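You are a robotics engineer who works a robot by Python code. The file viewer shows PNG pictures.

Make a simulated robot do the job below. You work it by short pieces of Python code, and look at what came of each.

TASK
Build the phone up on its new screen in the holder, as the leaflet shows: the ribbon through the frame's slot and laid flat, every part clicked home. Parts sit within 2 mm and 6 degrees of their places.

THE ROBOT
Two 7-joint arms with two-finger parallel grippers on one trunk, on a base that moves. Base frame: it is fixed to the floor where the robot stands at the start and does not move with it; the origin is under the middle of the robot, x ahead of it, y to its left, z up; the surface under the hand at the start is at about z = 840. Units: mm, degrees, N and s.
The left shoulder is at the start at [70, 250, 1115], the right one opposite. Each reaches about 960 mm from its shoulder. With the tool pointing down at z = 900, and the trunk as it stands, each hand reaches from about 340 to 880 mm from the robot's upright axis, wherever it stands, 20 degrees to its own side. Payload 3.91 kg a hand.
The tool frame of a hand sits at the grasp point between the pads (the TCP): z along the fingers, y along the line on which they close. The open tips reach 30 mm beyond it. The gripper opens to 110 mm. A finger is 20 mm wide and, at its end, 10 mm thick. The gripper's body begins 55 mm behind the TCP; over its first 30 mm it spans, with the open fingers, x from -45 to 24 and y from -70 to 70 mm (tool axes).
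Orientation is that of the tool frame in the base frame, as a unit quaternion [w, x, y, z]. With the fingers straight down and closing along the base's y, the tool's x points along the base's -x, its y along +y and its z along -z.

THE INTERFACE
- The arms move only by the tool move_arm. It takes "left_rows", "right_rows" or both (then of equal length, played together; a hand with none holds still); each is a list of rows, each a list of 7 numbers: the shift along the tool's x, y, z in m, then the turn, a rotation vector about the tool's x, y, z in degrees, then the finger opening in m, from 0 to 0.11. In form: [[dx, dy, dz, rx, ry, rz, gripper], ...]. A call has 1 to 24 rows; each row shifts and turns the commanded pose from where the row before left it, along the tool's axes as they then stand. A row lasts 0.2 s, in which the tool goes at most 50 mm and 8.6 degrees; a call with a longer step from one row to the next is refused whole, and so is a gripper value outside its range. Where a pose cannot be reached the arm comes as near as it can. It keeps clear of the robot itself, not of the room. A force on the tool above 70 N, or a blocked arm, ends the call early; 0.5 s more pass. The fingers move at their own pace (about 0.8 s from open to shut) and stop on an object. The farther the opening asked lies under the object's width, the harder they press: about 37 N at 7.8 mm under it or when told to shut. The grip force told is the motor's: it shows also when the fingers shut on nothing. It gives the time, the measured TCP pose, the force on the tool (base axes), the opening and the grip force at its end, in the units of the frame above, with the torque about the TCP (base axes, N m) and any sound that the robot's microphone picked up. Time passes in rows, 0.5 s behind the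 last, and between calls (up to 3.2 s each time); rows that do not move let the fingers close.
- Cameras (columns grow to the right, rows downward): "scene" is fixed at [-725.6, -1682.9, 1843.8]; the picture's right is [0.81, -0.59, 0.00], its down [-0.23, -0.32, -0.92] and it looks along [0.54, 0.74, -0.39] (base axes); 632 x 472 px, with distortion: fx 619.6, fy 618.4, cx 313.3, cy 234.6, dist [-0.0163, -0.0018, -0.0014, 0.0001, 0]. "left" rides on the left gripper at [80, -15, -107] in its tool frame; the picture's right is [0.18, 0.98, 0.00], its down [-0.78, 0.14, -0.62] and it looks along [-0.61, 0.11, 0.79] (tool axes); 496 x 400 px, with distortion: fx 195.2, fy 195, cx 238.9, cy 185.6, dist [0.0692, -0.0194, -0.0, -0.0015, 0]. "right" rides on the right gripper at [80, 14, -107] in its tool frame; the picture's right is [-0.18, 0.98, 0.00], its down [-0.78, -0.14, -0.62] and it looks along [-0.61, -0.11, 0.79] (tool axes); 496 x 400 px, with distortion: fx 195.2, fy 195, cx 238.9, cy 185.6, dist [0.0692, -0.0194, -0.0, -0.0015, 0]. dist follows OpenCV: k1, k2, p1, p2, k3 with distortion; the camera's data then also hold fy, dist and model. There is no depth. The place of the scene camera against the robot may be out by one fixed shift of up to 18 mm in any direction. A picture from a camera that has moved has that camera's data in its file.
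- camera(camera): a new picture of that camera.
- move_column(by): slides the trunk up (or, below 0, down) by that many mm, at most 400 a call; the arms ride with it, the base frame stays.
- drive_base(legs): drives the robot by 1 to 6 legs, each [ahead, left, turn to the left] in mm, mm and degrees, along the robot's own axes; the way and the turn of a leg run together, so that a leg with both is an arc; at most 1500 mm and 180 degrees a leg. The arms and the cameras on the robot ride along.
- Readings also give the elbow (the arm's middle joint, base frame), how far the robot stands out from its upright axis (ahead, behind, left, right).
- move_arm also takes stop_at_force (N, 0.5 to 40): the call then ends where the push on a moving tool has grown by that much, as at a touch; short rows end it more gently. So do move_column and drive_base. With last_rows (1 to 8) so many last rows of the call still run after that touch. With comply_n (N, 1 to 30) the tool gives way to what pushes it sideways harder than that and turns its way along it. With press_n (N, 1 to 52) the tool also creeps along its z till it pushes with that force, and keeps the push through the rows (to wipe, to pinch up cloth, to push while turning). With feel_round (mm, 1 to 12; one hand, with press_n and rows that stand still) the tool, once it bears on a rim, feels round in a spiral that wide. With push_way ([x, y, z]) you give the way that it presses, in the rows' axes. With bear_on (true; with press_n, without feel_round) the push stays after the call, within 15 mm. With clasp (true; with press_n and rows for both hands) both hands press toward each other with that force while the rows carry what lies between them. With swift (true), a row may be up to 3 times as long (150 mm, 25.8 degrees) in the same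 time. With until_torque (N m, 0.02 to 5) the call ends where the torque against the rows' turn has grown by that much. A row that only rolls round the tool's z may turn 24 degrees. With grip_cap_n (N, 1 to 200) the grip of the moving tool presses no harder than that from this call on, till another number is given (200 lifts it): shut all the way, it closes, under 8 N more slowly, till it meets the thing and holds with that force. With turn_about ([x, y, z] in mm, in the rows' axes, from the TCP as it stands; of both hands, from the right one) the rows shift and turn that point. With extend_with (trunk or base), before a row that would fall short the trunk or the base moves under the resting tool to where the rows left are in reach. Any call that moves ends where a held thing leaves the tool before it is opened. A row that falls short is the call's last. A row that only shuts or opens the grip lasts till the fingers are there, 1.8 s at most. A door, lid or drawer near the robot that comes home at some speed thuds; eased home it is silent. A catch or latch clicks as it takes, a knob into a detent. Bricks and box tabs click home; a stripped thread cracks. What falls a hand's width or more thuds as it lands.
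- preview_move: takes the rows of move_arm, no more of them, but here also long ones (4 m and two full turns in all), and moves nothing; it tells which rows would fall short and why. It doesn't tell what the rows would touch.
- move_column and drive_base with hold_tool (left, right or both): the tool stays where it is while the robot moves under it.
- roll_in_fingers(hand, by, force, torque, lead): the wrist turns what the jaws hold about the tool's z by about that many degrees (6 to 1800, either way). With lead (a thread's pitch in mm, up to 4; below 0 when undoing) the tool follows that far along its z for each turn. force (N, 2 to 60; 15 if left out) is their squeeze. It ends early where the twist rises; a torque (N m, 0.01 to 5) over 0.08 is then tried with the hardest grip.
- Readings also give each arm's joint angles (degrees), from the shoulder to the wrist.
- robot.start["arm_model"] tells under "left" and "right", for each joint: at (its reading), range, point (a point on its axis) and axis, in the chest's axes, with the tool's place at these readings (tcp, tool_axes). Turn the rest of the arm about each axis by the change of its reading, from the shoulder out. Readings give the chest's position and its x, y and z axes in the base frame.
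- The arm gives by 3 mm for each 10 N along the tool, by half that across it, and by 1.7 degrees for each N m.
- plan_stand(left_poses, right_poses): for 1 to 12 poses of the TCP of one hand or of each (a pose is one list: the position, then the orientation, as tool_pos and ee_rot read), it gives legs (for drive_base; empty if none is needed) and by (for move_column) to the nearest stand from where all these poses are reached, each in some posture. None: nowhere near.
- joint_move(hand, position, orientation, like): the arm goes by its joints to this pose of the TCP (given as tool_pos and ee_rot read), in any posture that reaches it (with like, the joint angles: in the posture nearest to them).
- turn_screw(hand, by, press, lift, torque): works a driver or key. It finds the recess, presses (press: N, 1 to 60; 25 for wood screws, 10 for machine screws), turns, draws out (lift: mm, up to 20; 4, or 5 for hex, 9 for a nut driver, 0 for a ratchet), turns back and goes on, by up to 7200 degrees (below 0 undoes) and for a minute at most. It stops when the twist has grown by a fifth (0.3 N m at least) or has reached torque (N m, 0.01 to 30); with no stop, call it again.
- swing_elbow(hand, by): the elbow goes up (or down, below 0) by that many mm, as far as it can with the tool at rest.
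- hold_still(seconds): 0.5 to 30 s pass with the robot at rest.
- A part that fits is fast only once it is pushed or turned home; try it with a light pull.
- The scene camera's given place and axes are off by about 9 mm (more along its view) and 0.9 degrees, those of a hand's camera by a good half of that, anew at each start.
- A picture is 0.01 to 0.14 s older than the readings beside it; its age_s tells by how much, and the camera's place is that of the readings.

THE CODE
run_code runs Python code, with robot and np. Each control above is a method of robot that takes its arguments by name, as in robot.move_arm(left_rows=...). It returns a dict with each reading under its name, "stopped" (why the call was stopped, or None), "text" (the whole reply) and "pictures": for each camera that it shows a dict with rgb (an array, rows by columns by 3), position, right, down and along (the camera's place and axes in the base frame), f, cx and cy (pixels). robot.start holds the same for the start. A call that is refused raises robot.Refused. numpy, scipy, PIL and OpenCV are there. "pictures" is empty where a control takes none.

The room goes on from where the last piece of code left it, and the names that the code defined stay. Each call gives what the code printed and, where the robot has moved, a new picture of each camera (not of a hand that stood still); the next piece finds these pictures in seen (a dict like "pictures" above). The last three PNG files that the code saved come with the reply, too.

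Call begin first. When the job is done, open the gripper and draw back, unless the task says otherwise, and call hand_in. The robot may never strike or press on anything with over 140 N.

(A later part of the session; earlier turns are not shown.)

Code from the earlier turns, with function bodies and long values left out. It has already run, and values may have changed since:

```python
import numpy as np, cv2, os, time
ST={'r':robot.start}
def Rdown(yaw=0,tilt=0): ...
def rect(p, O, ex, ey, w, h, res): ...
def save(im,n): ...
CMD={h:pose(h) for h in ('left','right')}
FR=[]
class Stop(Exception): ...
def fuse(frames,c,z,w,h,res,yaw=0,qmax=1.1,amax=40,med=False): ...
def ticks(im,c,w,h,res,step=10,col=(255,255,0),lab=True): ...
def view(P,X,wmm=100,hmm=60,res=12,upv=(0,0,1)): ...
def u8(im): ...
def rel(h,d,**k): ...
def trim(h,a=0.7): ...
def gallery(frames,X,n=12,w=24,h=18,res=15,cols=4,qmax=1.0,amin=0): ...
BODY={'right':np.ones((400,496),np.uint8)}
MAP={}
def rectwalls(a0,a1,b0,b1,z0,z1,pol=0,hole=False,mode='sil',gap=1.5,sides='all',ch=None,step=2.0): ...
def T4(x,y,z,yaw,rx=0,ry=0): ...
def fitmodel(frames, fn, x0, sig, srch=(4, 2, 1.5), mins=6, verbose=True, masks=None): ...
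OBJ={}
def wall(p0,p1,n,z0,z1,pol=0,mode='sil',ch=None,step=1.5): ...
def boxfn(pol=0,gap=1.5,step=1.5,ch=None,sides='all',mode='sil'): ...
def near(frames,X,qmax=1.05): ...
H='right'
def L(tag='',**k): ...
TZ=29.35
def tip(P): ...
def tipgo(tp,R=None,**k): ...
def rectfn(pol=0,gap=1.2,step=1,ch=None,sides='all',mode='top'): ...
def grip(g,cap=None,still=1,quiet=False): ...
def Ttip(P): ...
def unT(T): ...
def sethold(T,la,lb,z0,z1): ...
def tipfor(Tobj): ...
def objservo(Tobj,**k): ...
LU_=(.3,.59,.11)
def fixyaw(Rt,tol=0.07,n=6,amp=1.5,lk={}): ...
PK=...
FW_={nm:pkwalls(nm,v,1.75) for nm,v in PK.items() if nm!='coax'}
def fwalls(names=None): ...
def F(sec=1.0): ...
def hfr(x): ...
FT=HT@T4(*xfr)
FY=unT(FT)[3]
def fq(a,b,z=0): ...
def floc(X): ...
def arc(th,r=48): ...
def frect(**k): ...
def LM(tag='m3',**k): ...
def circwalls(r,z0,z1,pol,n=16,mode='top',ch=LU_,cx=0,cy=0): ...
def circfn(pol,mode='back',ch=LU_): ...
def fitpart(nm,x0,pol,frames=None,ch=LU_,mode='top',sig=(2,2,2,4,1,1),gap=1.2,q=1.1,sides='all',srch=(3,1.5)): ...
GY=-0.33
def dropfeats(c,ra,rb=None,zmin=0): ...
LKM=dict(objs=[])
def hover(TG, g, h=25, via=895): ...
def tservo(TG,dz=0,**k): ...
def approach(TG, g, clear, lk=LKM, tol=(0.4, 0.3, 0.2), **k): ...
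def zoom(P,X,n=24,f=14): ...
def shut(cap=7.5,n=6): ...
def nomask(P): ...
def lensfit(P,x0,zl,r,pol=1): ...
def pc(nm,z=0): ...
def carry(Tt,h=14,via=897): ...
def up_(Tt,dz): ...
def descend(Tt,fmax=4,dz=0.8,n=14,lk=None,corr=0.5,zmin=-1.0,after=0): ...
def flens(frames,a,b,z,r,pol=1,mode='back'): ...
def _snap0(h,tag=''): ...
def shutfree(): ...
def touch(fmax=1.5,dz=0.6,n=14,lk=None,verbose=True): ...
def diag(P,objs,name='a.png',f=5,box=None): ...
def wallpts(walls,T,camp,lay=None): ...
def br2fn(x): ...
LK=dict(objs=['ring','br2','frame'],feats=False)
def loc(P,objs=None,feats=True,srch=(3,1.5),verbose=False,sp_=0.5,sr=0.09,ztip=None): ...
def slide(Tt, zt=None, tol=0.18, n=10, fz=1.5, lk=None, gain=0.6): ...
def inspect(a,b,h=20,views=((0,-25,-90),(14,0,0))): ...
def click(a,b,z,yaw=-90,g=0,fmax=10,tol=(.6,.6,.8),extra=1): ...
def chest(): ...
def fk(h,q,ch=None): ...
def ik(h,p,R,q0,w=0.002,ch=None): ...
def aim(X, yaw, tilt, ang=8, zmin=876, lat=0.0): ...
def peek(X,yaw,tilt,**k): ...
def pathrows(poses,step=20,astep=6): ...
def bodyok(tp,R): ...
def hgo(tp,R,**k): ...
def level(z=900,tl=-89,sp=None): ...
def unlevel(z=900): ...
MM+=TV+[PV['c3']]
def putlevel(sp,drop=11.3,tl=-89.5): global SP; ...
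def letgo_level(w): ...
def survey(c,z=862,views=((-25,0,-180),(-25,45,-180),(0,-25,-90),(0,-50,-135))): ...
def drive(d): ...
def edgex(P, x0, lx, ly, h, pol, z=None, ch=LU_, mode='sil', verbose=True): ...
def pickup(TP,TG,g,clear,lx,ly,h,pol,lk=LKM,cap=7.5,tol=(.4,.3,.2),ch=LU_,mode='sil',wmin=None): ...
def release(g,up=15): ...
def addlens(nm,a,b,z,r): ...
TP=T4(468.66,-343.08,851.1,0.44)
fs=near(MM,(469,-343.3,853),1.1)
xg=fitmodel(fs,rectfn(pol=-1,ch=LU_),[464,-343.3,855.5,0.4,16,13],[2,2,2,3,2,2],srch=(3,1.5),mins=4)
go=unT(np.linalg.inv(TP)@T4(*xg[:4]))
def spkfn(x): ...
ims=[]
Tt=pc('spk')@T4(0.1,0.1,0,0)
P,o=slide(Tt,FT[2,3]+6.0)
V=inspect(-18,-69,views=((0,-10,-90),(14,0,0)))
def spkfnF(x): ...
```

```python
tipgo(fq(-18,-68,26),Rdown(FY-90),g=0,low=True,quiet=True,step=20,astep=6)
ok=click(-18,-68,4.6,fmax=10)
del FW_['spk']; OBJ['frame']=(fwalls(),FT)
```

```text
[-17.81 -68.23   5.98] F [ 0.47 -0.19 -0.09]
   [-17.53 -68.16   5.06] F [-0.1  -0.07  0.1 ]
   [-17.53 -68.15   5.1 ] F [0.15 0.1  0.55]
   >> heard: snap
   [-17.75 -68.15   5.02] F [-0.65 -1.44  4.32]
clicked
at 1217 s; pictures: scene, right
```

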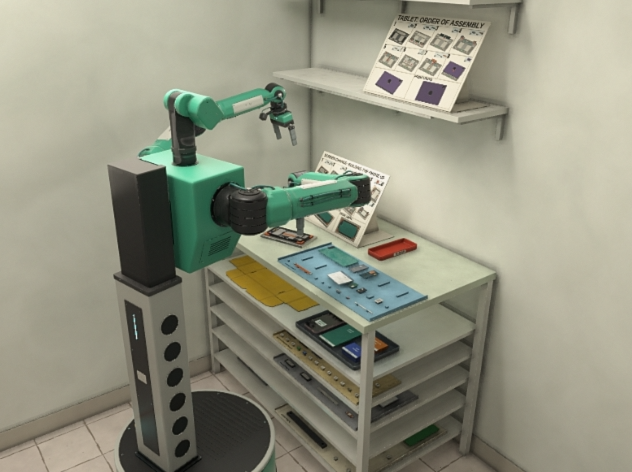

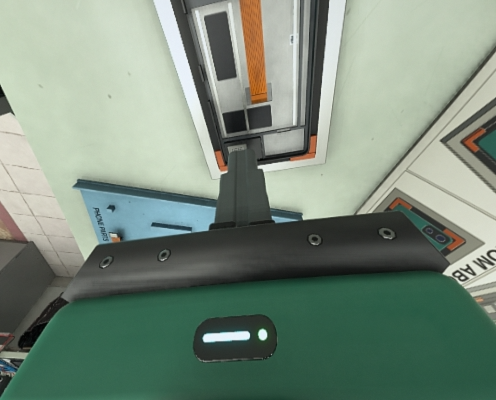

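```python
fs=near(MM,(468.6,-257.7,852),1.1)
GRN=(-0.3,-0.7,1.0)
for ch in ((0,0,1),(1,0,0),(0,-1,1),LU_):
    xs2=fitmodel(fs,boxfn(pol=1,ch=ch,step=1),[468.64,-257.7,851.1,0.27,33,20,1.0],[2,2,2,3,1,1,1],srch=(3,1.5),mins=4)
xk=fitmodel(fs,rectfn(pol=-1,ch=(1,0,0),gap=1,step=.7),[461.3,-264.3,854,0.3,8,6],[2,2,2,3,2,2],srch=(3,1.5),mins=4)
A=np.array([m['X'] for m in MAP.values()]); m=(abs(A[:,0]-468.6)<17)&(abs(A[:,1]+257.7)<11); print(np.round(A[m],2))
```

```text
fit [ 468.63 -257.71  851.21    0.3    33.18   20.5     0.52] sd [0.02 0.02 0.06 0.09 0.05 0.05 0.1 ] n 1106 med 0.21
fit [ 468.63 -257.7   851.13    0.21   33.19   20.45    0.62] sd [0.02 0.02 0.07 0.09 0.05 0.05 0.11] n 1038 med 0.21
fit [ 468.51 -257.69  851.78    0.38   32.81   19.93    0.25] sd [0.02 0.01 0.05 0.07 0.04 0.04 0.08] n 1085 med 0.11
fit [ 468.62 -257.7   851.15    0.29   33.19   20.52    0.6 ] sd [0.02 0.02 0.07 0.09 0.05 0.05 0.11] n 1020 med 0.21
fit [ 460.92 -264.1   853.65    0.85    7.83    6.3 ] sd [0.03 0.02 0.04 0.54 0.05 0.04] n 384 med 0.09
[[ 453.31 -251.04  852.09]
 [ 463.71 -266.31  853.74]
 [ 475.8  -258.13  852.27]
 [ 453.15 -266.79  851.82]
 [ 462.16 -259.41  852.92]
 [ 461.4  -252.28  852.32]
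 [ 476.93 -258.49  851.97]
 [ 458.03 -262.13  852.92]
 [ 464.44 -262.16  853.  ]
 [ 470.72 -263.47  852.37]]
at 1217 s; pictures: none, as the robot has not moved
```

```python
def pick2(TP,TG,g,clear,fn,wmin,lk=LKM,cap=7.5,tol=(.4,.3,.25),lift=10,sig=(1.5,1.5,.01,4,.01,.01)):
    P=approach(TG,g,clear,lk=lk,tol=tol); P0=P
    x0=unT(np.linalg.inv(Ttip(P))@TP); print('before',x0); f0=fitmodel([nomask(P)],fn,x0,sig,srch=(2,1.5),mins=3)
    shut(cap); w=ST['r'][H+'_gripper_width']
    if w<wmin: raise Stop('missed')
    P=L(**lk); x1=unT(np.linalg.inv(Ttip(P))@TP); print('shut',x1); P1=P
    rel(H,[0,0,1.5],low=True,step=.8,quiet=True); P=touch(1.2,lk=lk); x2=unT(np.linalg.inv(Ttip(P))@TP); print('touch',x2)
    rel(H,[0,0,lift],low=True,step=2,quiet=True); P=L(**lk); xi=x2.copy(); xi[4:]=0
    f1=fitmodel([nomask(P)],fn,xi,sig,srch=(2,1.5),mins=3); f2=fitmodel([nomask(P)],fn,xi,[1.5,1.5,1,4,4,4],srch=(2,1.5),mins=3)
    print('bias',f0-x0,'in hand',f1-(f0-x0),'w',ST['r'][H+'_gripper_width'])
    return P0,P,f1-(f0-x0)
def tipview(Ps,z,w=48,h=36,res=16,box=None):
    ims=[]
    for Pp in Ps:
        im=u8(rect(nomask(Pp),np.array([h/2,w/2,z]),[0,-1,0],[-1,0,0],w,h,res))
        if box: cv2.rectangle(im,(int((w/2-GY-box[1]/2)*res),int((h/2-box[0]/2)*res)),(int((w/2-GY+box[1]/2)*res),int((h/2+box[0]/2)*res)),(0,255,0),1)
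        ims.append(im)
    return np.hstack(ims)
TP=T4(468.55,-257.69,851.1,0.35); TG=TP@T4(0,0,-0.8,-90)
ko=unT(np.linalg.inv(TP)@T4(*xk[:4])); print(ko)
def subfn(x,sides=('b0','b1')):
    W=rectwalls(-16.45,16.45,-9.97,9.97,0.7,1.0,pol=1,gap=1.5,step=1,ch=(0,-1,1),sides=sides)+rectwalls(ko[0]-xk[4]/2,ko[0]+xk[4]/2,ko[1]-xk[5]/2,ko[1]+xk[5]/2,ko[2],ko[2],pol=-1,gap=1,step=.7,ch=(1,0,0),mode='top')
    return W,T4(*x[:6])
dropfeats((468.6,-257.7),18,12,848)
P0,P,xh=pick2(TP,TG,38,2.5,subfn,30)
save(tipview([P0,P],1.8,box=(20,33)),'a.png')
```

```text
[-7.67 -6.37  2.55  0.5   0.    0.  ]
  servo n 6 err [ 0.16  0.13 -0.19  0.24 -0.1  -0.01] (0, 0, 39, 0.06) F [0.1, 1.1, 0.3]
before [ 0.16 -0.2   0.61 89.99 -0.1  -0.24]
fit [ 0.11 -0.09  0.61 90.61 -0.1  -0.24] sd [0.05 0.1  0.01 0.34 0.01 0.01] n 92 med 0.14
shut w 32.5 gf 8.9 F [ 0.07  0.3  -0.27]
shut [-0.38 -0.22  1.32 90.   -0.25 -0.  ]
touch tip [ 469.14 -258.03  849.15] F [-0.3  -0.64  2.68] steps 5 [0.03 0.03 0.05]
touch [-0.35 -0.59  1.95 90.02 -0.14  0.01]
fit [-0.73 -0.4   1.95 92.46 -0.    0.  ] sd [0.05 0.1  0.01 0.31 0.01 0.01] n 92 med 0.17
fit [-0.63 -0.3   1.82 90.62 -0.8   3.54] sd [0.52 0.17 0.86 1.42 0.89 2.42] n 92 med 0.15
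bias [-0.04  0.11 -0.    0.62  0.    0.  ] in hand [-0.69 -0.51  1.95 91.85 -0.    0.  ] w 32.5
at 1237 s; pictures: scene, right, a.png
```

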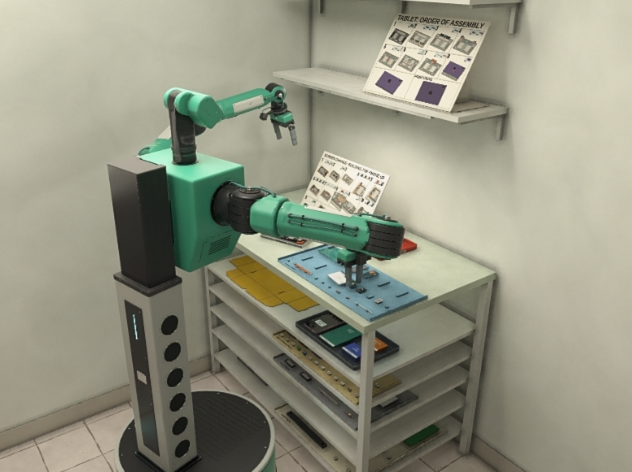

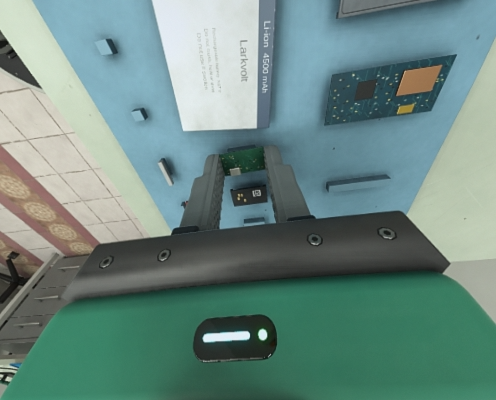

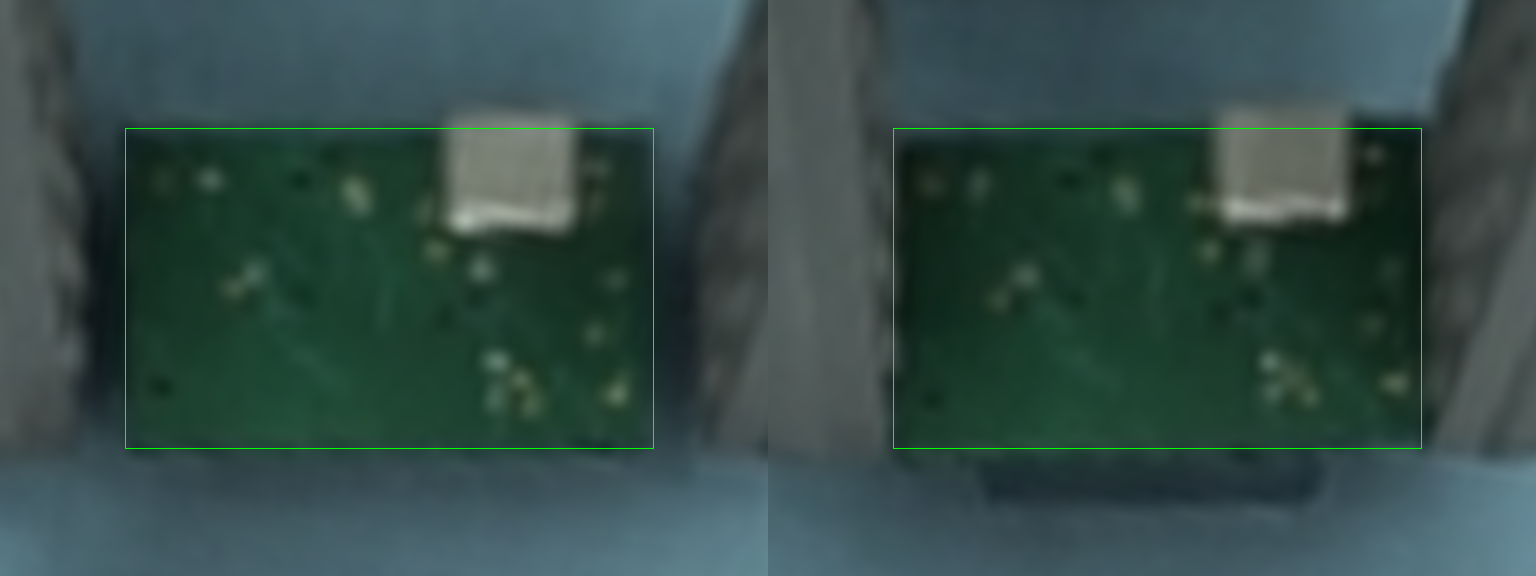

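```python
sethold(T4(-0.45,-0.45,1.6,90.3,0,2.0),33,20,0,3)
Tt=pc('sub')@T4(-0.05,0.1,0,0)
print(tipfor(Tt))
carry(Tt,h=13)
P=objservo(up_(Tt,9.8),tol=(.4,.4,.6),lk=LK,gain=.6)
P=fixyaw(tipfor(Tt)[1],lk=LK,tol=.15)
P=touch(1.2,lk=LK); print(floc(tip(P)))
P,o=slide(Tt,None)
save(zoom(P,tip(P),n=40,f=10),'a.png')
```

```text
(array([564.3 , 155.55, 854.02]), array([[-0.37,  0.93,  0.03],
       [ 0.93,  0.37,  0.01],
       [ 0.  ,  0.03, -1.  ]]))
  servo n 3 err [-0.    0.12  0.44 -0.07 -0.17  0.1 ] (236, 0.18, 0, 0) F [0.2, 1.0, 0.8]
  yaw err 0.11
touch tip [564.73 155.42 861.4 ] F [-0.73 -0.6   4.64] steps 5 [0.06 0.08 0.14]
[ 17.67 -69.67   5.8 ]
   [ 0.35 -0.28  7.38 -0.11  0.12  0.09] F [-0.9  -0.28  4.64]
   [ 0.13 -0.27  7.46 -0.11  0.14 -0.06] F [ 1.49 -1.3   2.73]
   [ 0.1  -0.28  7.5  -0.12  0.13 -0.15] F [ 1.67 -0.89  2.57]
   [ 0.19 -0.22  7.48 -0.07  0.04 -0.02] F [ 0.91 -1.61  2.56]
   [ 0.19 -0.22  7.47 -0.06  0.03 -0.01] F [ 1.23 -2.03  2.86]
   [-0.11  0.87  7.66 -0.06  0.11 -0.06] F [ 0.05 -0.36  0.57]
   [-0.09  0.85  7.67 -0.1   0.12 -0.05] F [-0.17 -0.03  0.65]
   [-0.06  0.12  7.65 -0.12  0.14 -0.11] F [-0.11  0.12  0.06]
   [-0.04  0.1   7.43 -0.14  0.16  0.02] F [-0.01  0.17  2.36]
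at 1261 s; pictures: scene, right, a.png
```

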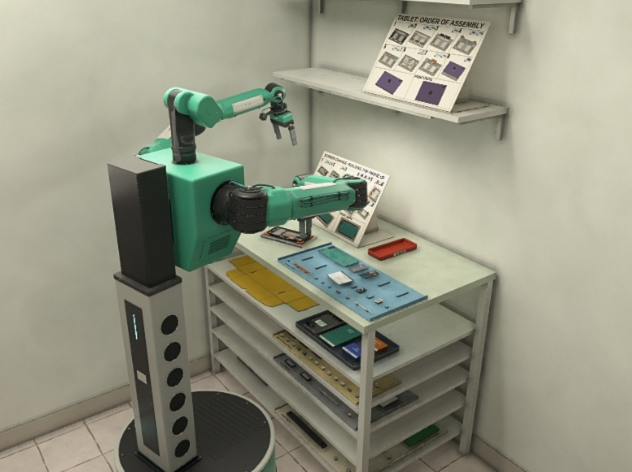

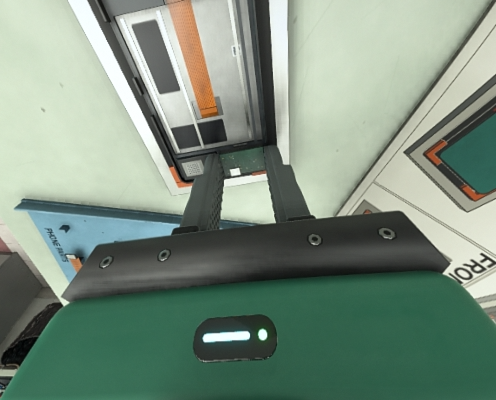

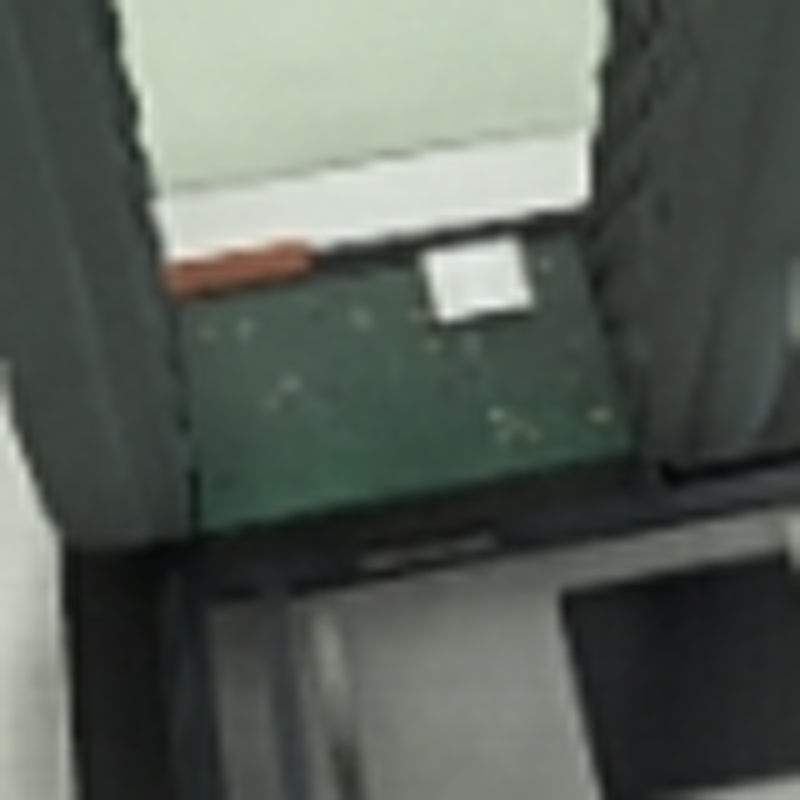

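```python
release(37)
V=inspect(17,-69,views=((0,-10,-90),(14,0,0)))
def subfnF(x):
    W,T=subfn(x); return W[2:],FT@T
x=fitmodel([dict(v,mask=BODY[H]) for v in V],subfnF,[16.9,-69.04,0,0,0,0],[2,2,2,4,0.01,0.01],srch=(3,1.5),mins=3)
save(np.hstack([u8(view(v,fq(17,-69,2),50,40,15)) for v in V]),'a.png')
```

```text
grip w 37.3 gf 0.0 F [1.0, 0.3, 0.0]
fit [ 16.95 -69.32  -0.44   0.21   0.    -0.  ] sd [0.18 0.21 0.22 1.45 0.01 0.01] n 64 med 0.1
at 1268 s; pictures: scene, right, a.png
```

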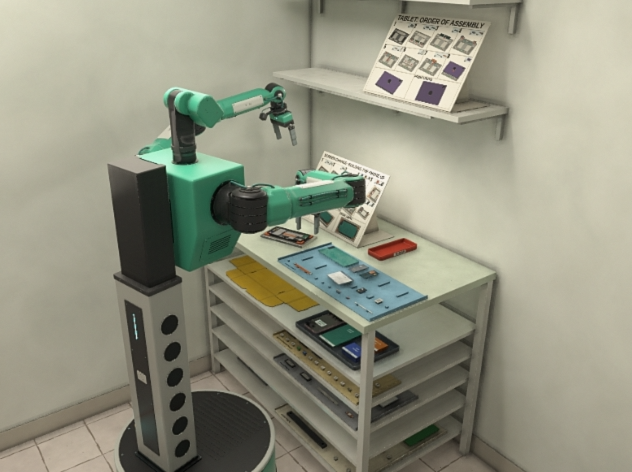

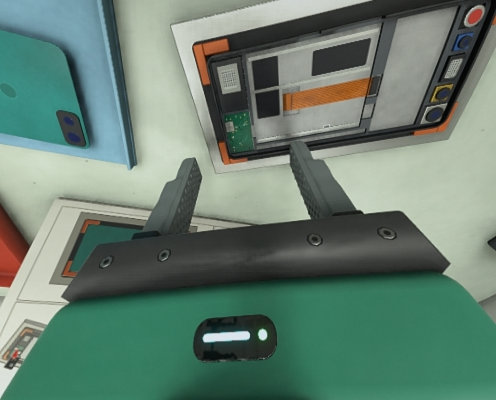

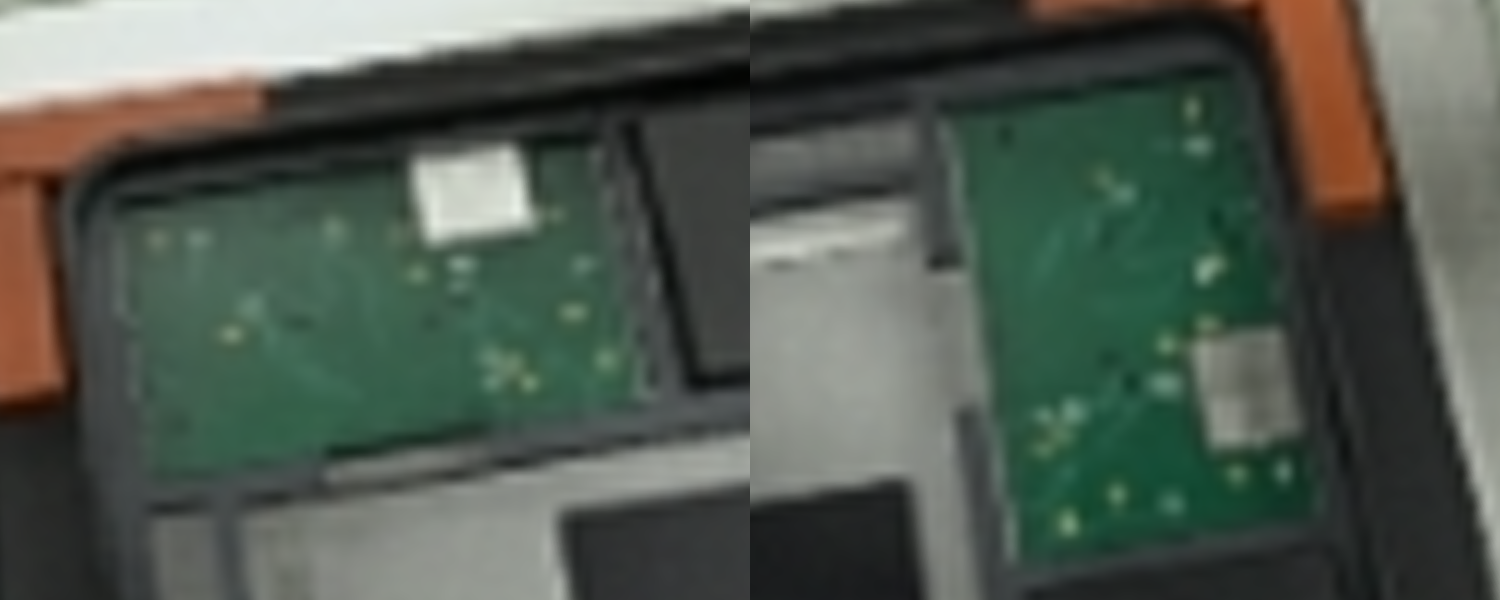

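```python
tipgo(fq(17,-93.3,24),Rdown(FY),g=44,low=True,quiet=True,step=20,astep=6); grip(44,still=6)
ok=click(17,-66.6-26.7,1.0,yaw=0,g=44,fmax=9)
del FW_['sub']; OBJ['frame']=(fwalls(),FT)
```

```text
grip w 46.1 gf 0.0 F [0.0, -0.5, -0.2]
   [ 16.97 -92.61   7.36] F [ 0.08  0.   -0.19]
   [ 17.59 -92.63   6.36] F [-0.38 -0.07 -0.08]
   [ 16.84 -92.58   5.05] F [0.06 0.09 0.07]
   [ 17.32 -92.56   4.14] F [0.22 0.22 0.18]
   [ 17.64 -92.54   3.1 ] F [-0.36  0.19  0.06]
   [ 17.92 -92.53   2.14] F [-0.39  0.07 -0.19]
   [ 17.43 -92.97   1.37] F [ 0.14 -0.08  0.22]
   >> heard: snap
   [ 17.53 -92.63   1.12] F [-0.21  0.33  2.49]
clicked
at 1286 s; pictures: scene, right
```

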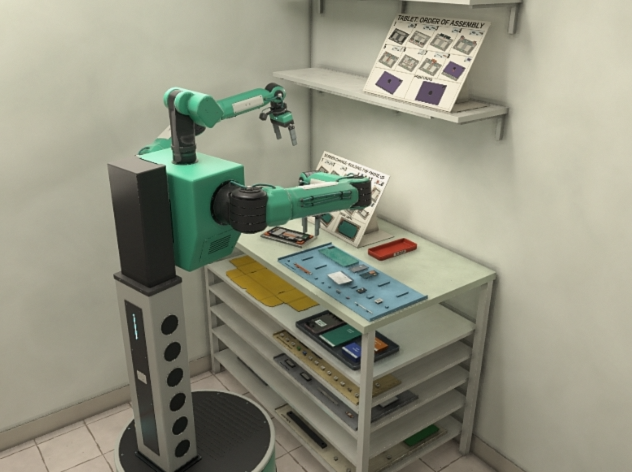

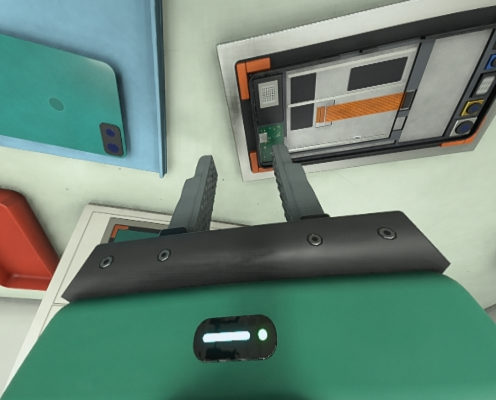

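```python
fs=near(MM,(565,-226.5,852),1.1); print(len(fs))
xm=fitmodel(fs,boxfn(pol=1,ch=LU_,step=1.5),[565,-226.5,851.2,0,68,32,1.0],[2,2,2,3,1,1,1],srch=(3,1.5),mins=4)
save(ticks(u8(fuse(MM,(565,-198),852.2,110,84,13)),(565,-198),110,84,13),'a.png')
save(gallery(MM,(565,-226.5,852),n=6,w=80,h=56,res=6.6,qmax=1.1,amin=25,cols=3),'b.png')
```

```text
5
fit [ 564.84 -227.57  850.87   -1.95   67.96   32.      1.06] sd [0.04 0.02 0.11 0.05 0.09 0.05 0.15] n 514 med 0.12
at 1286 s; pictures: a.png, b.png
```

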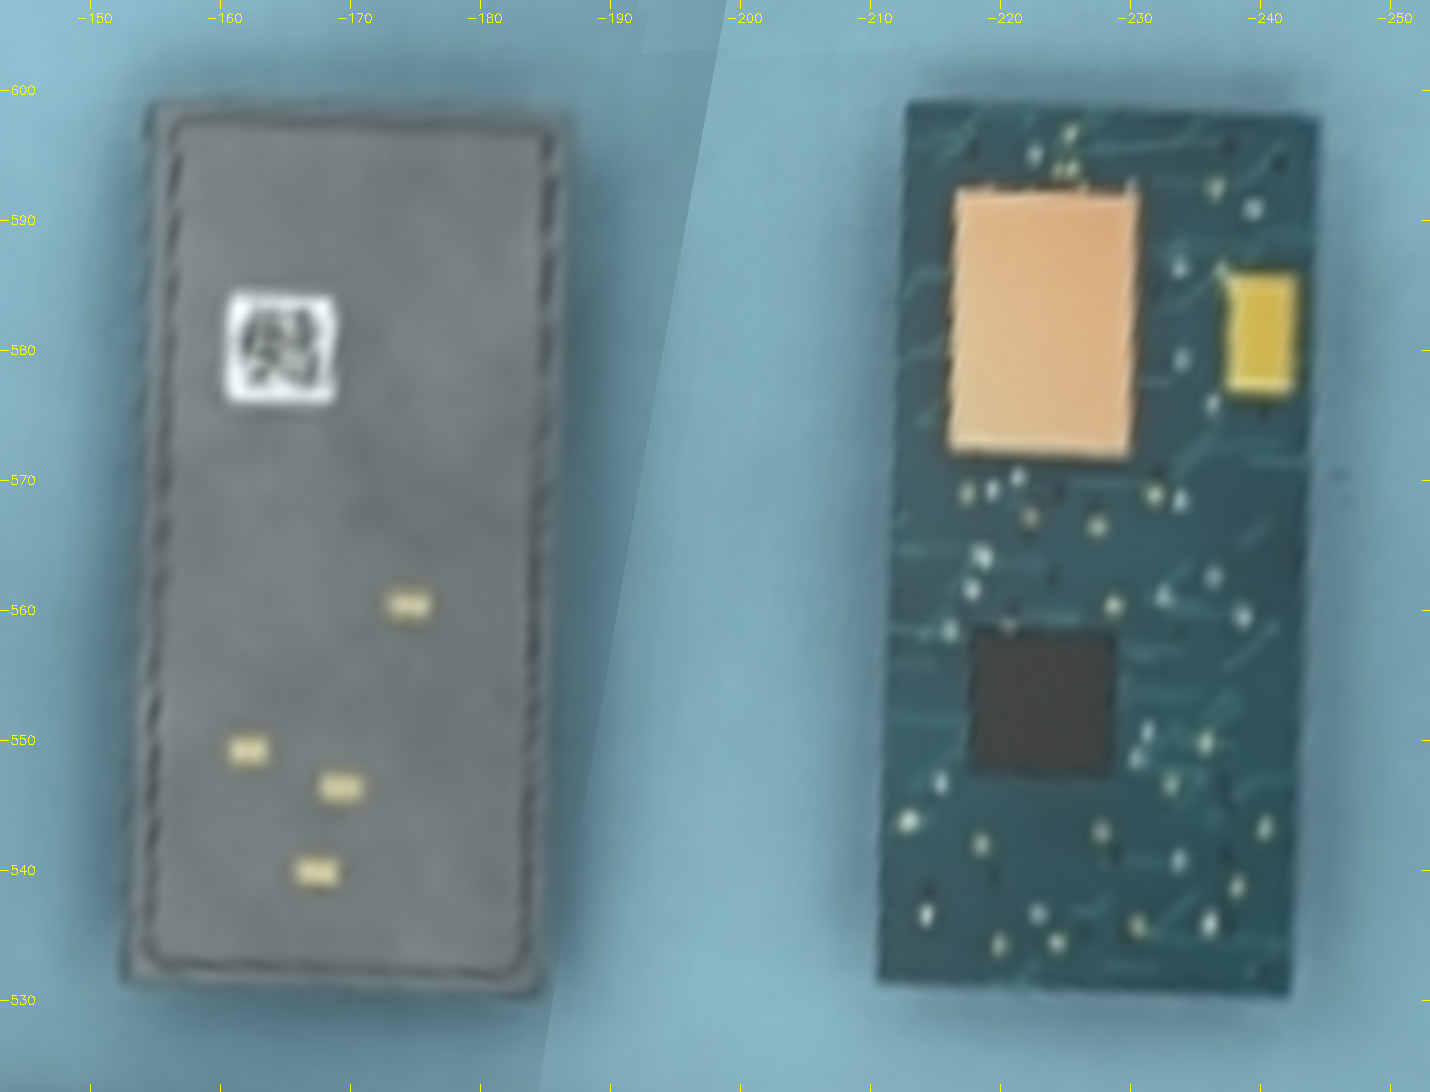

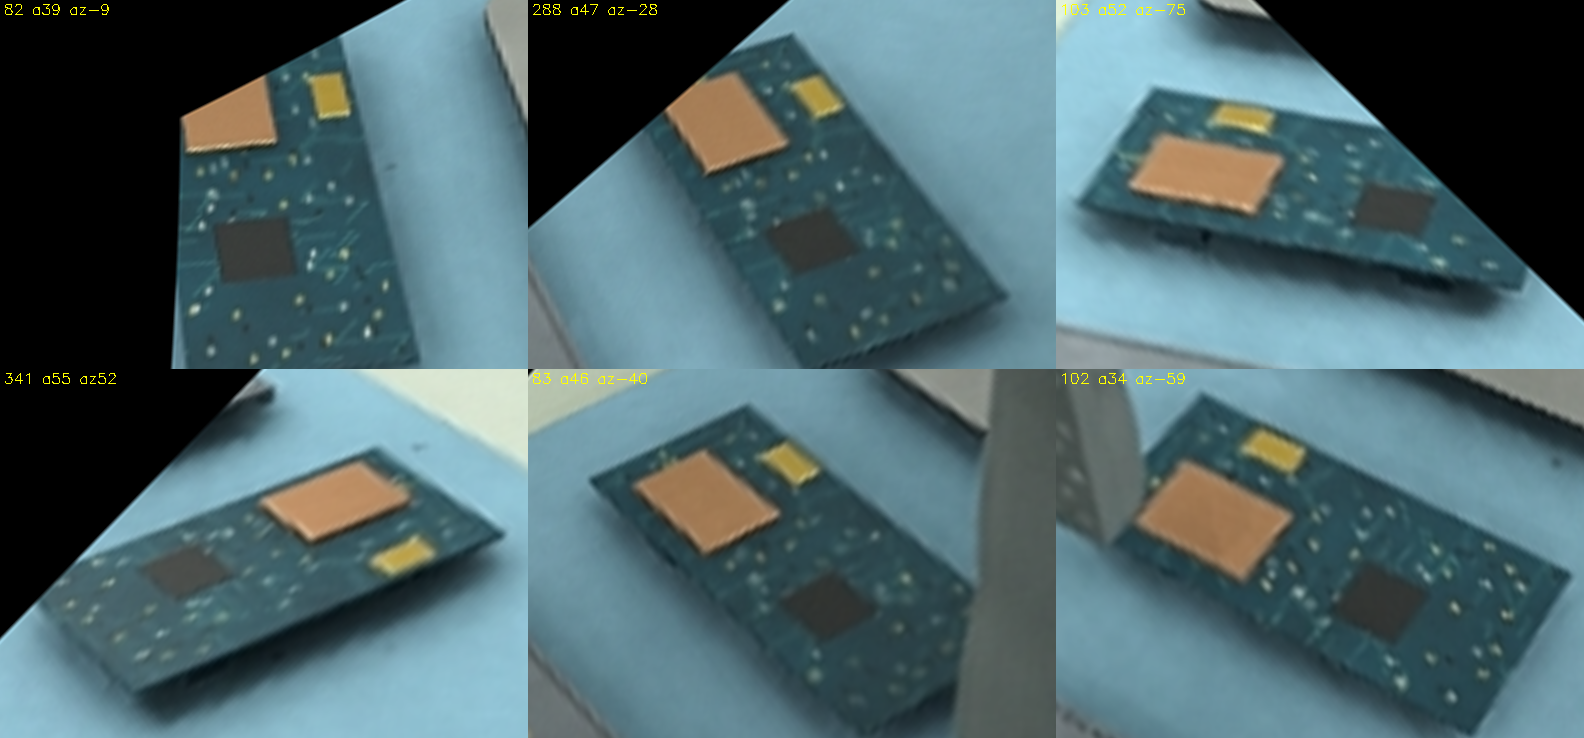

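```python
N1=[]
rel(H,[0,0,900-(CMD[H][0][2]-TZ)],step=12,quiet=True)
for tp,yw in (((590,-235,880),0),((565,-270,880),-90),((560,-215,880),-90),((600,-170,880),0),((565,-190,885),-45)):
    tipgo(tp,Rdown(yw),g=90,quiet=True,still=2,step=30,astep=6); N1.append(L('m3',**LKM)); print(N1[-1]['q'],N1[-1]['sd'])
trim(H,.5)
fs=near(MM+N1,(565,-226.5,852),1.1)
xm=fitmodel(fs,boxfn(pol=1,ch=LU_,step=1.5),[564.84,-227.57,850.9,-1.95,68,32,1.0],[2,2,2,3,1,1,1],srch=(2,1.5),mins=4)
xc=fitmodel(fs,rectfn(pol=-1,ch=(1,0,0)),[582,-223.3,853.3,-1.95,20,14],[2,2,2,3,1,1],srch=(2,1.5),mins=4)
xo=fitmodel(fs,rectfn(pol=-1,ch=(1,0,0),gap=1,step=.7),[581.3,-240,853,-1.95,9,5],[2,2,2,3,1,1],srch=(2,1.5),mins=4)
xb=fitmodel(fs,rectfn(pol=1,ch=(-1,0,1)),[552.8,-223.3,852.2,-1.95,11,11],[2,2,2,3,1,1],srch=(2,1.5),mins=4)
TP=T4(*xm[:4])
MB={k:np.r_[unT(np.linalg.inv(TP)@T4(*v[:4]))[:3],v[4:6]] for k,v in (('cu',xc),('au',xo),('chip',xb))}; print(MB)
```

```text
(0, 0, 28, 0.06) [0.05 0.04 0.09]
(0, 0, 24, 0.1) [0.04 0.05 0.15]
(0, 0, 29, 0.08) [0.04 0.05 0.1 ]
(0, 0, 28, 0.07) [0.05 0.05 0.13]
(0, 0, 43, 0.08) [0.06 0.05 0.11]
fit [ 564.81 -227.57  851.03   -1.96   67.92   31.98    0.92] sd [0.02 0.02 0.08 0.04 0.05 0.04 0.12] n 1017 med 0.09
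fit [ 581.83 -223.12  853.64   -1.81   20.04   13.92] sd [0.04 0.02 0.06 0.19 0.05 0.04] n 482 med 0.1
fit [ 581.29 -240.    852.24   -0.91    9.18    5.15] sd [0.06 0.04 0.09 0.62 0.08 0.05] n 288 med 0.09
fit [ 552.89 -223.12  852.31   -2.45   10.93   10.91] sd [0.03 0.03 0.07 0.37 0.05 0.05] n 324 med 0.08
{'cu': array([16.85,  5.03,  2.61, 20.04, 13.92]), 'au': array([ 16.89, -11.86,   1.2 ,   9.18,   5.15]), 'chip': array([-12.07,   4.04,   1.28,  10.93,  10.91])}
at 1302 s; pictures: scene, right
```

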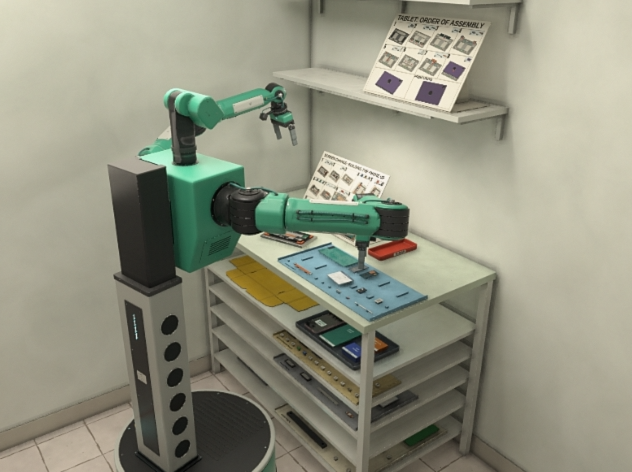

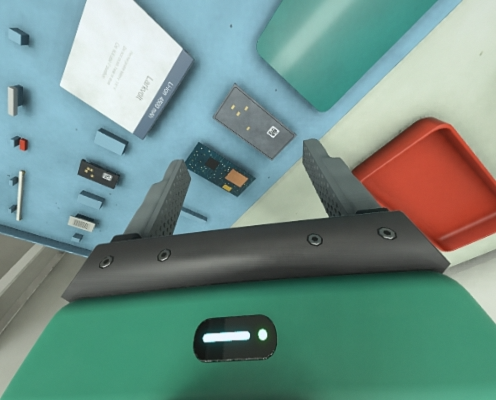

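```python
print(PK)
def mbfn(x,sides='all'):
    W=rectwalls(-34,34,-16,16,0,1.0,pol=1,gap=1.5,step=1,ch=LU_,sides=sides) if sides else []
    for k,pol,ch in (('cu',-1,(1,0,0)),('au',-1,(1,0,0)),('chip',1,(-1,0,1))):
        a,b,z,la,lb=MB[k]; W+=rectwalls(a-la/2,a+la/2,b-lb/2,b+lb/2,z,z,pol=pol,gap=1,step=1,ch=ch,mode='top')
    return W,T4(*x[:6])
def mbfn_hand(x):
    W,T=mbfn(x,('a0','a1')); W+=[wall((-33,s*16),(-14,s*16),(0,s),0,1,1,'sil',LU_,1) for s in (1,-1)]; return W,T
dropfeats((564.8,-227.6),36,18,848)
TG=TP@T4(-1,0,-0.8,0)
P=approach(TG,38,2.5,lk=LKM,tol=(.4,.3,.25))
x0=unT(np.linalg.inv(Ttip(P))@TP); print(x0)
f0=fitmodel([nomask(P)],mbfn_hand,x0,[1.5,1.5,1,4,4,4],srch=(2,1.5),mins=3)
P0=P; save(tipview([P],1.8,w=56,h=80,res=12,box=(68,32)),'a.png')
```

```text
{'cam1': [20.2, 33.72, 65.73, 79.25], 'cam2': [7.64, 18.16, 67.23, 77.75], 'ear': [-9.86, 5.67, 67.72, 77.27], 'cam3': [-20.35, -11.8, 68.23, 76.78], 'motor': [-33.33, -22.8, 67.22, 77.75], 'main': [-34.39, 34.16, 31.72, 64.26], 'coax': [30.2, 34.1, -56.75, 29.71], 'batt': [-34.4, 28.12, -56.24, 24.27], 'sub': [0.12, 33.63, -79.28, -58.8], 'spk': [-34.4, -1.88, -79.26, -58.76], 'nflex': [11.6, 22.2, 24.3, 31.7], 'nrib': [-7.03, 6.85, 24.3, 31.7]}
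  servo n 3 err [ 0.29 -0.11 -0.07  0.12 -0.11  0.14] (0, 0, 21, 0.05) F [0.4, -0.1, 1.1]
[ 1.29 -0.44  0.73  0.14  0.12 -0.11]
fit [ 1.57 -0.49  0.28  0.1  -0.   -0.07] sd [0.14 0.04 0.25 0.1  0.49 0.22] n 222 med 0.08
at 1309 s; pictures: scene, right, a.png
```

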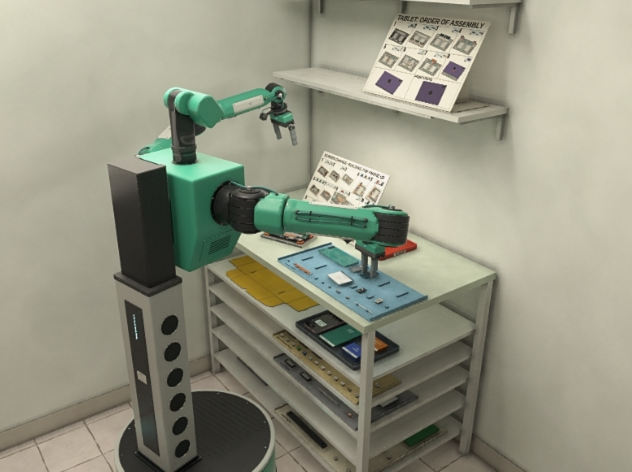

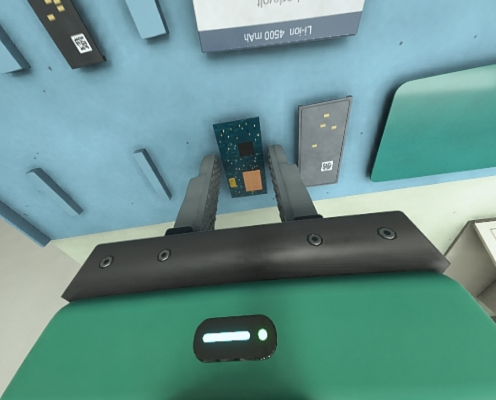

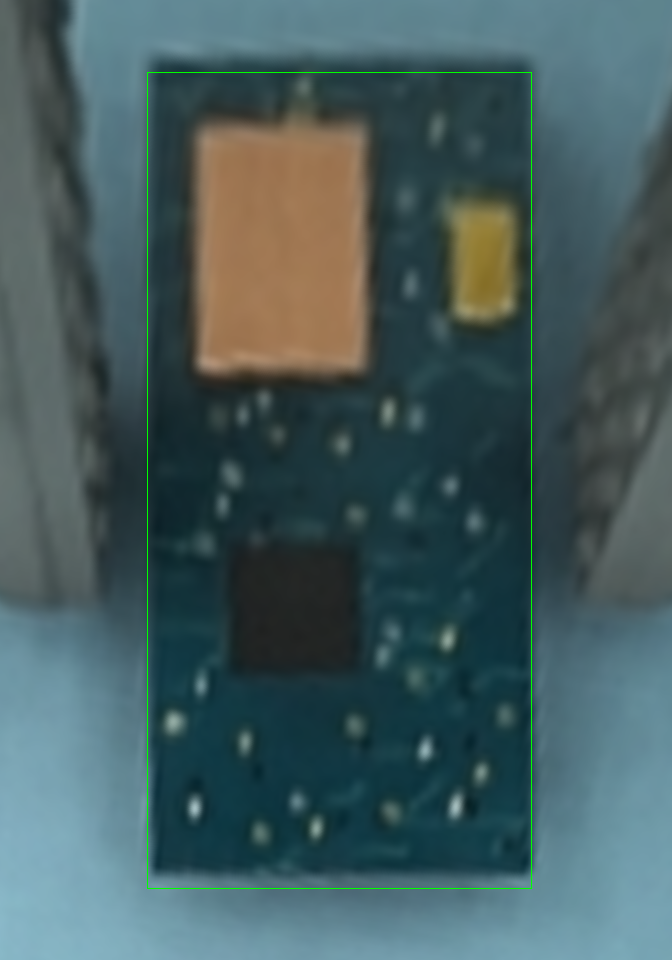

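```python
grip(34,still=6); P=L(**LKM); print(unT(np.linalg.inv(Ttip(P))@TP))
shut(7.5); P=L(**LKM); print('shut',unT(np.linalg.inv(Ttip(P))@TP)); f1=fitmodel([nomask(P)],mbfn_hand,x0,[1.5,1.5,1,4,4,4],srch=(2,1.5),mins=3)
rel(H,[0,0,10],low=True,step=1.5,quiet=True); P=L(**LKM)
f1=fitmodel([nomask(P)],mbfn_hand,f1,[1.5,1.5,1,4,4,4],srch=(2,1.5),mins=3); print(f1-(f0-x0))
save(tipview([P0,P],1.8,w=56,h=80,res=12,box=(68,32)),'a.png')
```

```text
grip w 34.5 gf 0.2 F [0.4, 0.0, 0.4]
[ 0.95 -0.91  1.13  0.14  0.16 -0.14]
shut w 31.5 gf 6.6 F [-0.13 -0.1   0.32]
shut [ 1.02 -0.58  1.28  0.16  0.09 -0.3 ]
fit [ 1.42 -0.42  0.83  0.07  0.11 -0.23] sd [0.14 0.04 0.25 0.1  0.49 0.22] n 222 med 0.09
fit [ 1.44 -0.41  0.84  0.07  0.12 -0.18] sd [0.14 0.04 0.25 0.1  0.48 0.22] n 222 med 0.09
[ 1.15 -0.36  1.28  0.11  0.24 -0.22]
at 1314 s; pictures: scene, right, a.png
```

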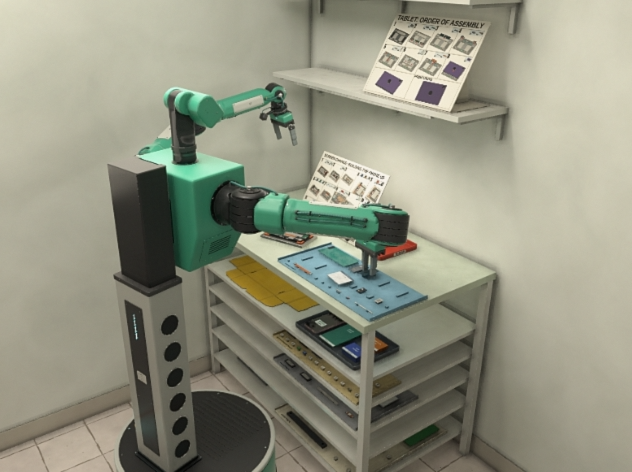

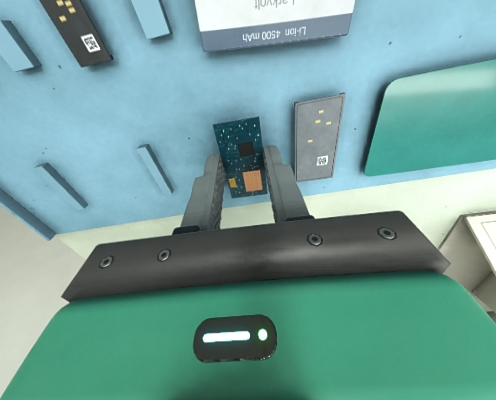

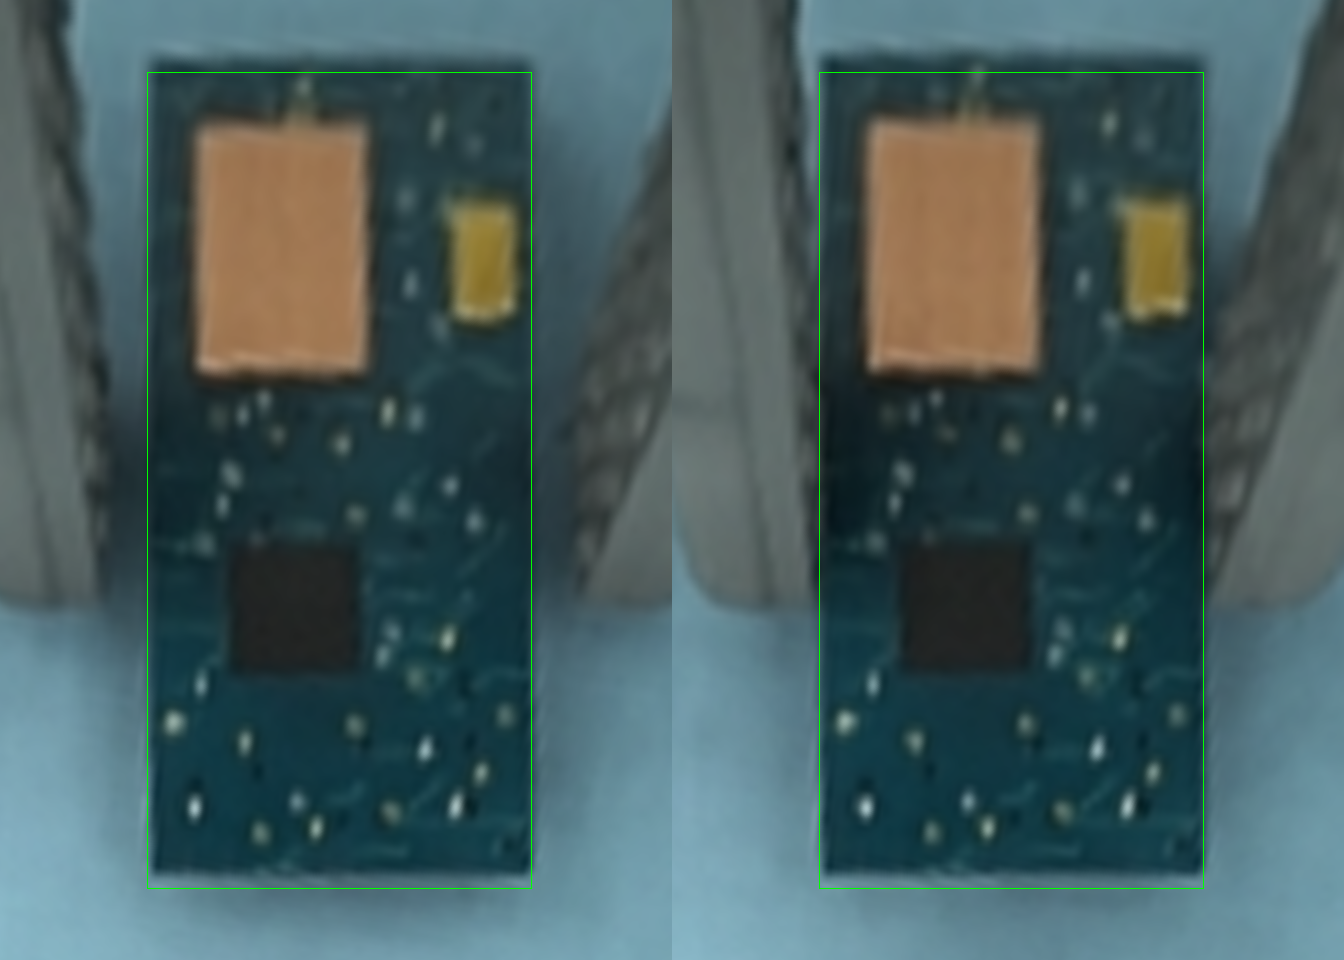

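```python
sethold(T4(1.12,-0.4,1.28,0.11),68,32,0,3)
Tt=pc('main')
carry(Tt,h=11)
P=objservo(up_(Tt,8),tol=(.4,.4,.6),lk=LK,gain=.6)
P=fixyaw(tipfor(Tt)[1],lk=LK,tol=.08)
P=touch(1.2,lk=LK); print(floc(tip(P)))
P,o=slide(Tt,None,tol=.15)
f1=fitmodel([nomask(P)],lambda x:mbfn(x,None),f1,[1.5,1.5,1,4,4,4],srch=(2,1.5),mins=3)
save(zoom(P,tip(P),n=60,f=8),'a.png')
```

```text
servo n 11 err [ 0.22 -0.66  0.21 -0.07 -0.18 -0.05] (268, 0.12, 0, 0) F [-0.1, -0.7, -0.6]
  yaw err -0.05
touch tip [503.01 257.26 859.64] F [-0.03 -0.76  2.24] steps 6 [0.08 0.06 0.16]
[-1.35 47.88  4.04]
   [-0.11 -0.52  5.32  0.02  0.19  0.14] F [-0.31 -0.69  2.24]
   [-0.12 -0.5   5.34  0.02  0.19  0.14] F [ 0.06 -0.48  2.33]
   [-0.13 -0.48  5.37  0.01  0.2   0.15] F [ 0.22 -0.26  2.31]
   [-0.32  0.38  5.53  0.01  0.09  0.22] F [-0.33 -1.03  0.83]
   [-0.31  0.46  5.45  0.01  0.08  0.21] F [ 0.09 -0.72  0.89]
   [0.06 0.35 5.26 0.08 0.28 0.21] F [-1.04  0.39  2.37]
   [0.06 0.34 5.23 0.08 0.29 0.26] F [-1.36  1.13  2.56]
   [ 0.59 -0.21  5.27 -0.02  0.06  0.13] F [0.08 0.23 0.53]
   [ 0.51 -0.17  5.33 -0.01  0.06  0.13] F [ 0.2  -0.34  0.24]
   [-0.38  0.27  5.3  -0.05  0.16  0.02] F [ 0.71 -0.57  2.59]
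   [-0.38  0.27  5.28 -0.05  0.16  0.02] F [ 0.73 -0.39  2.42]
fit [ 1.32 -0.43  0.89  0.16  0.88 -0.77] sd [0.35 0.06 0.56 0.17 0.73 0.5 ] n 122 med 0.07
at 1345 s; pictures: scene, right, a.png
```

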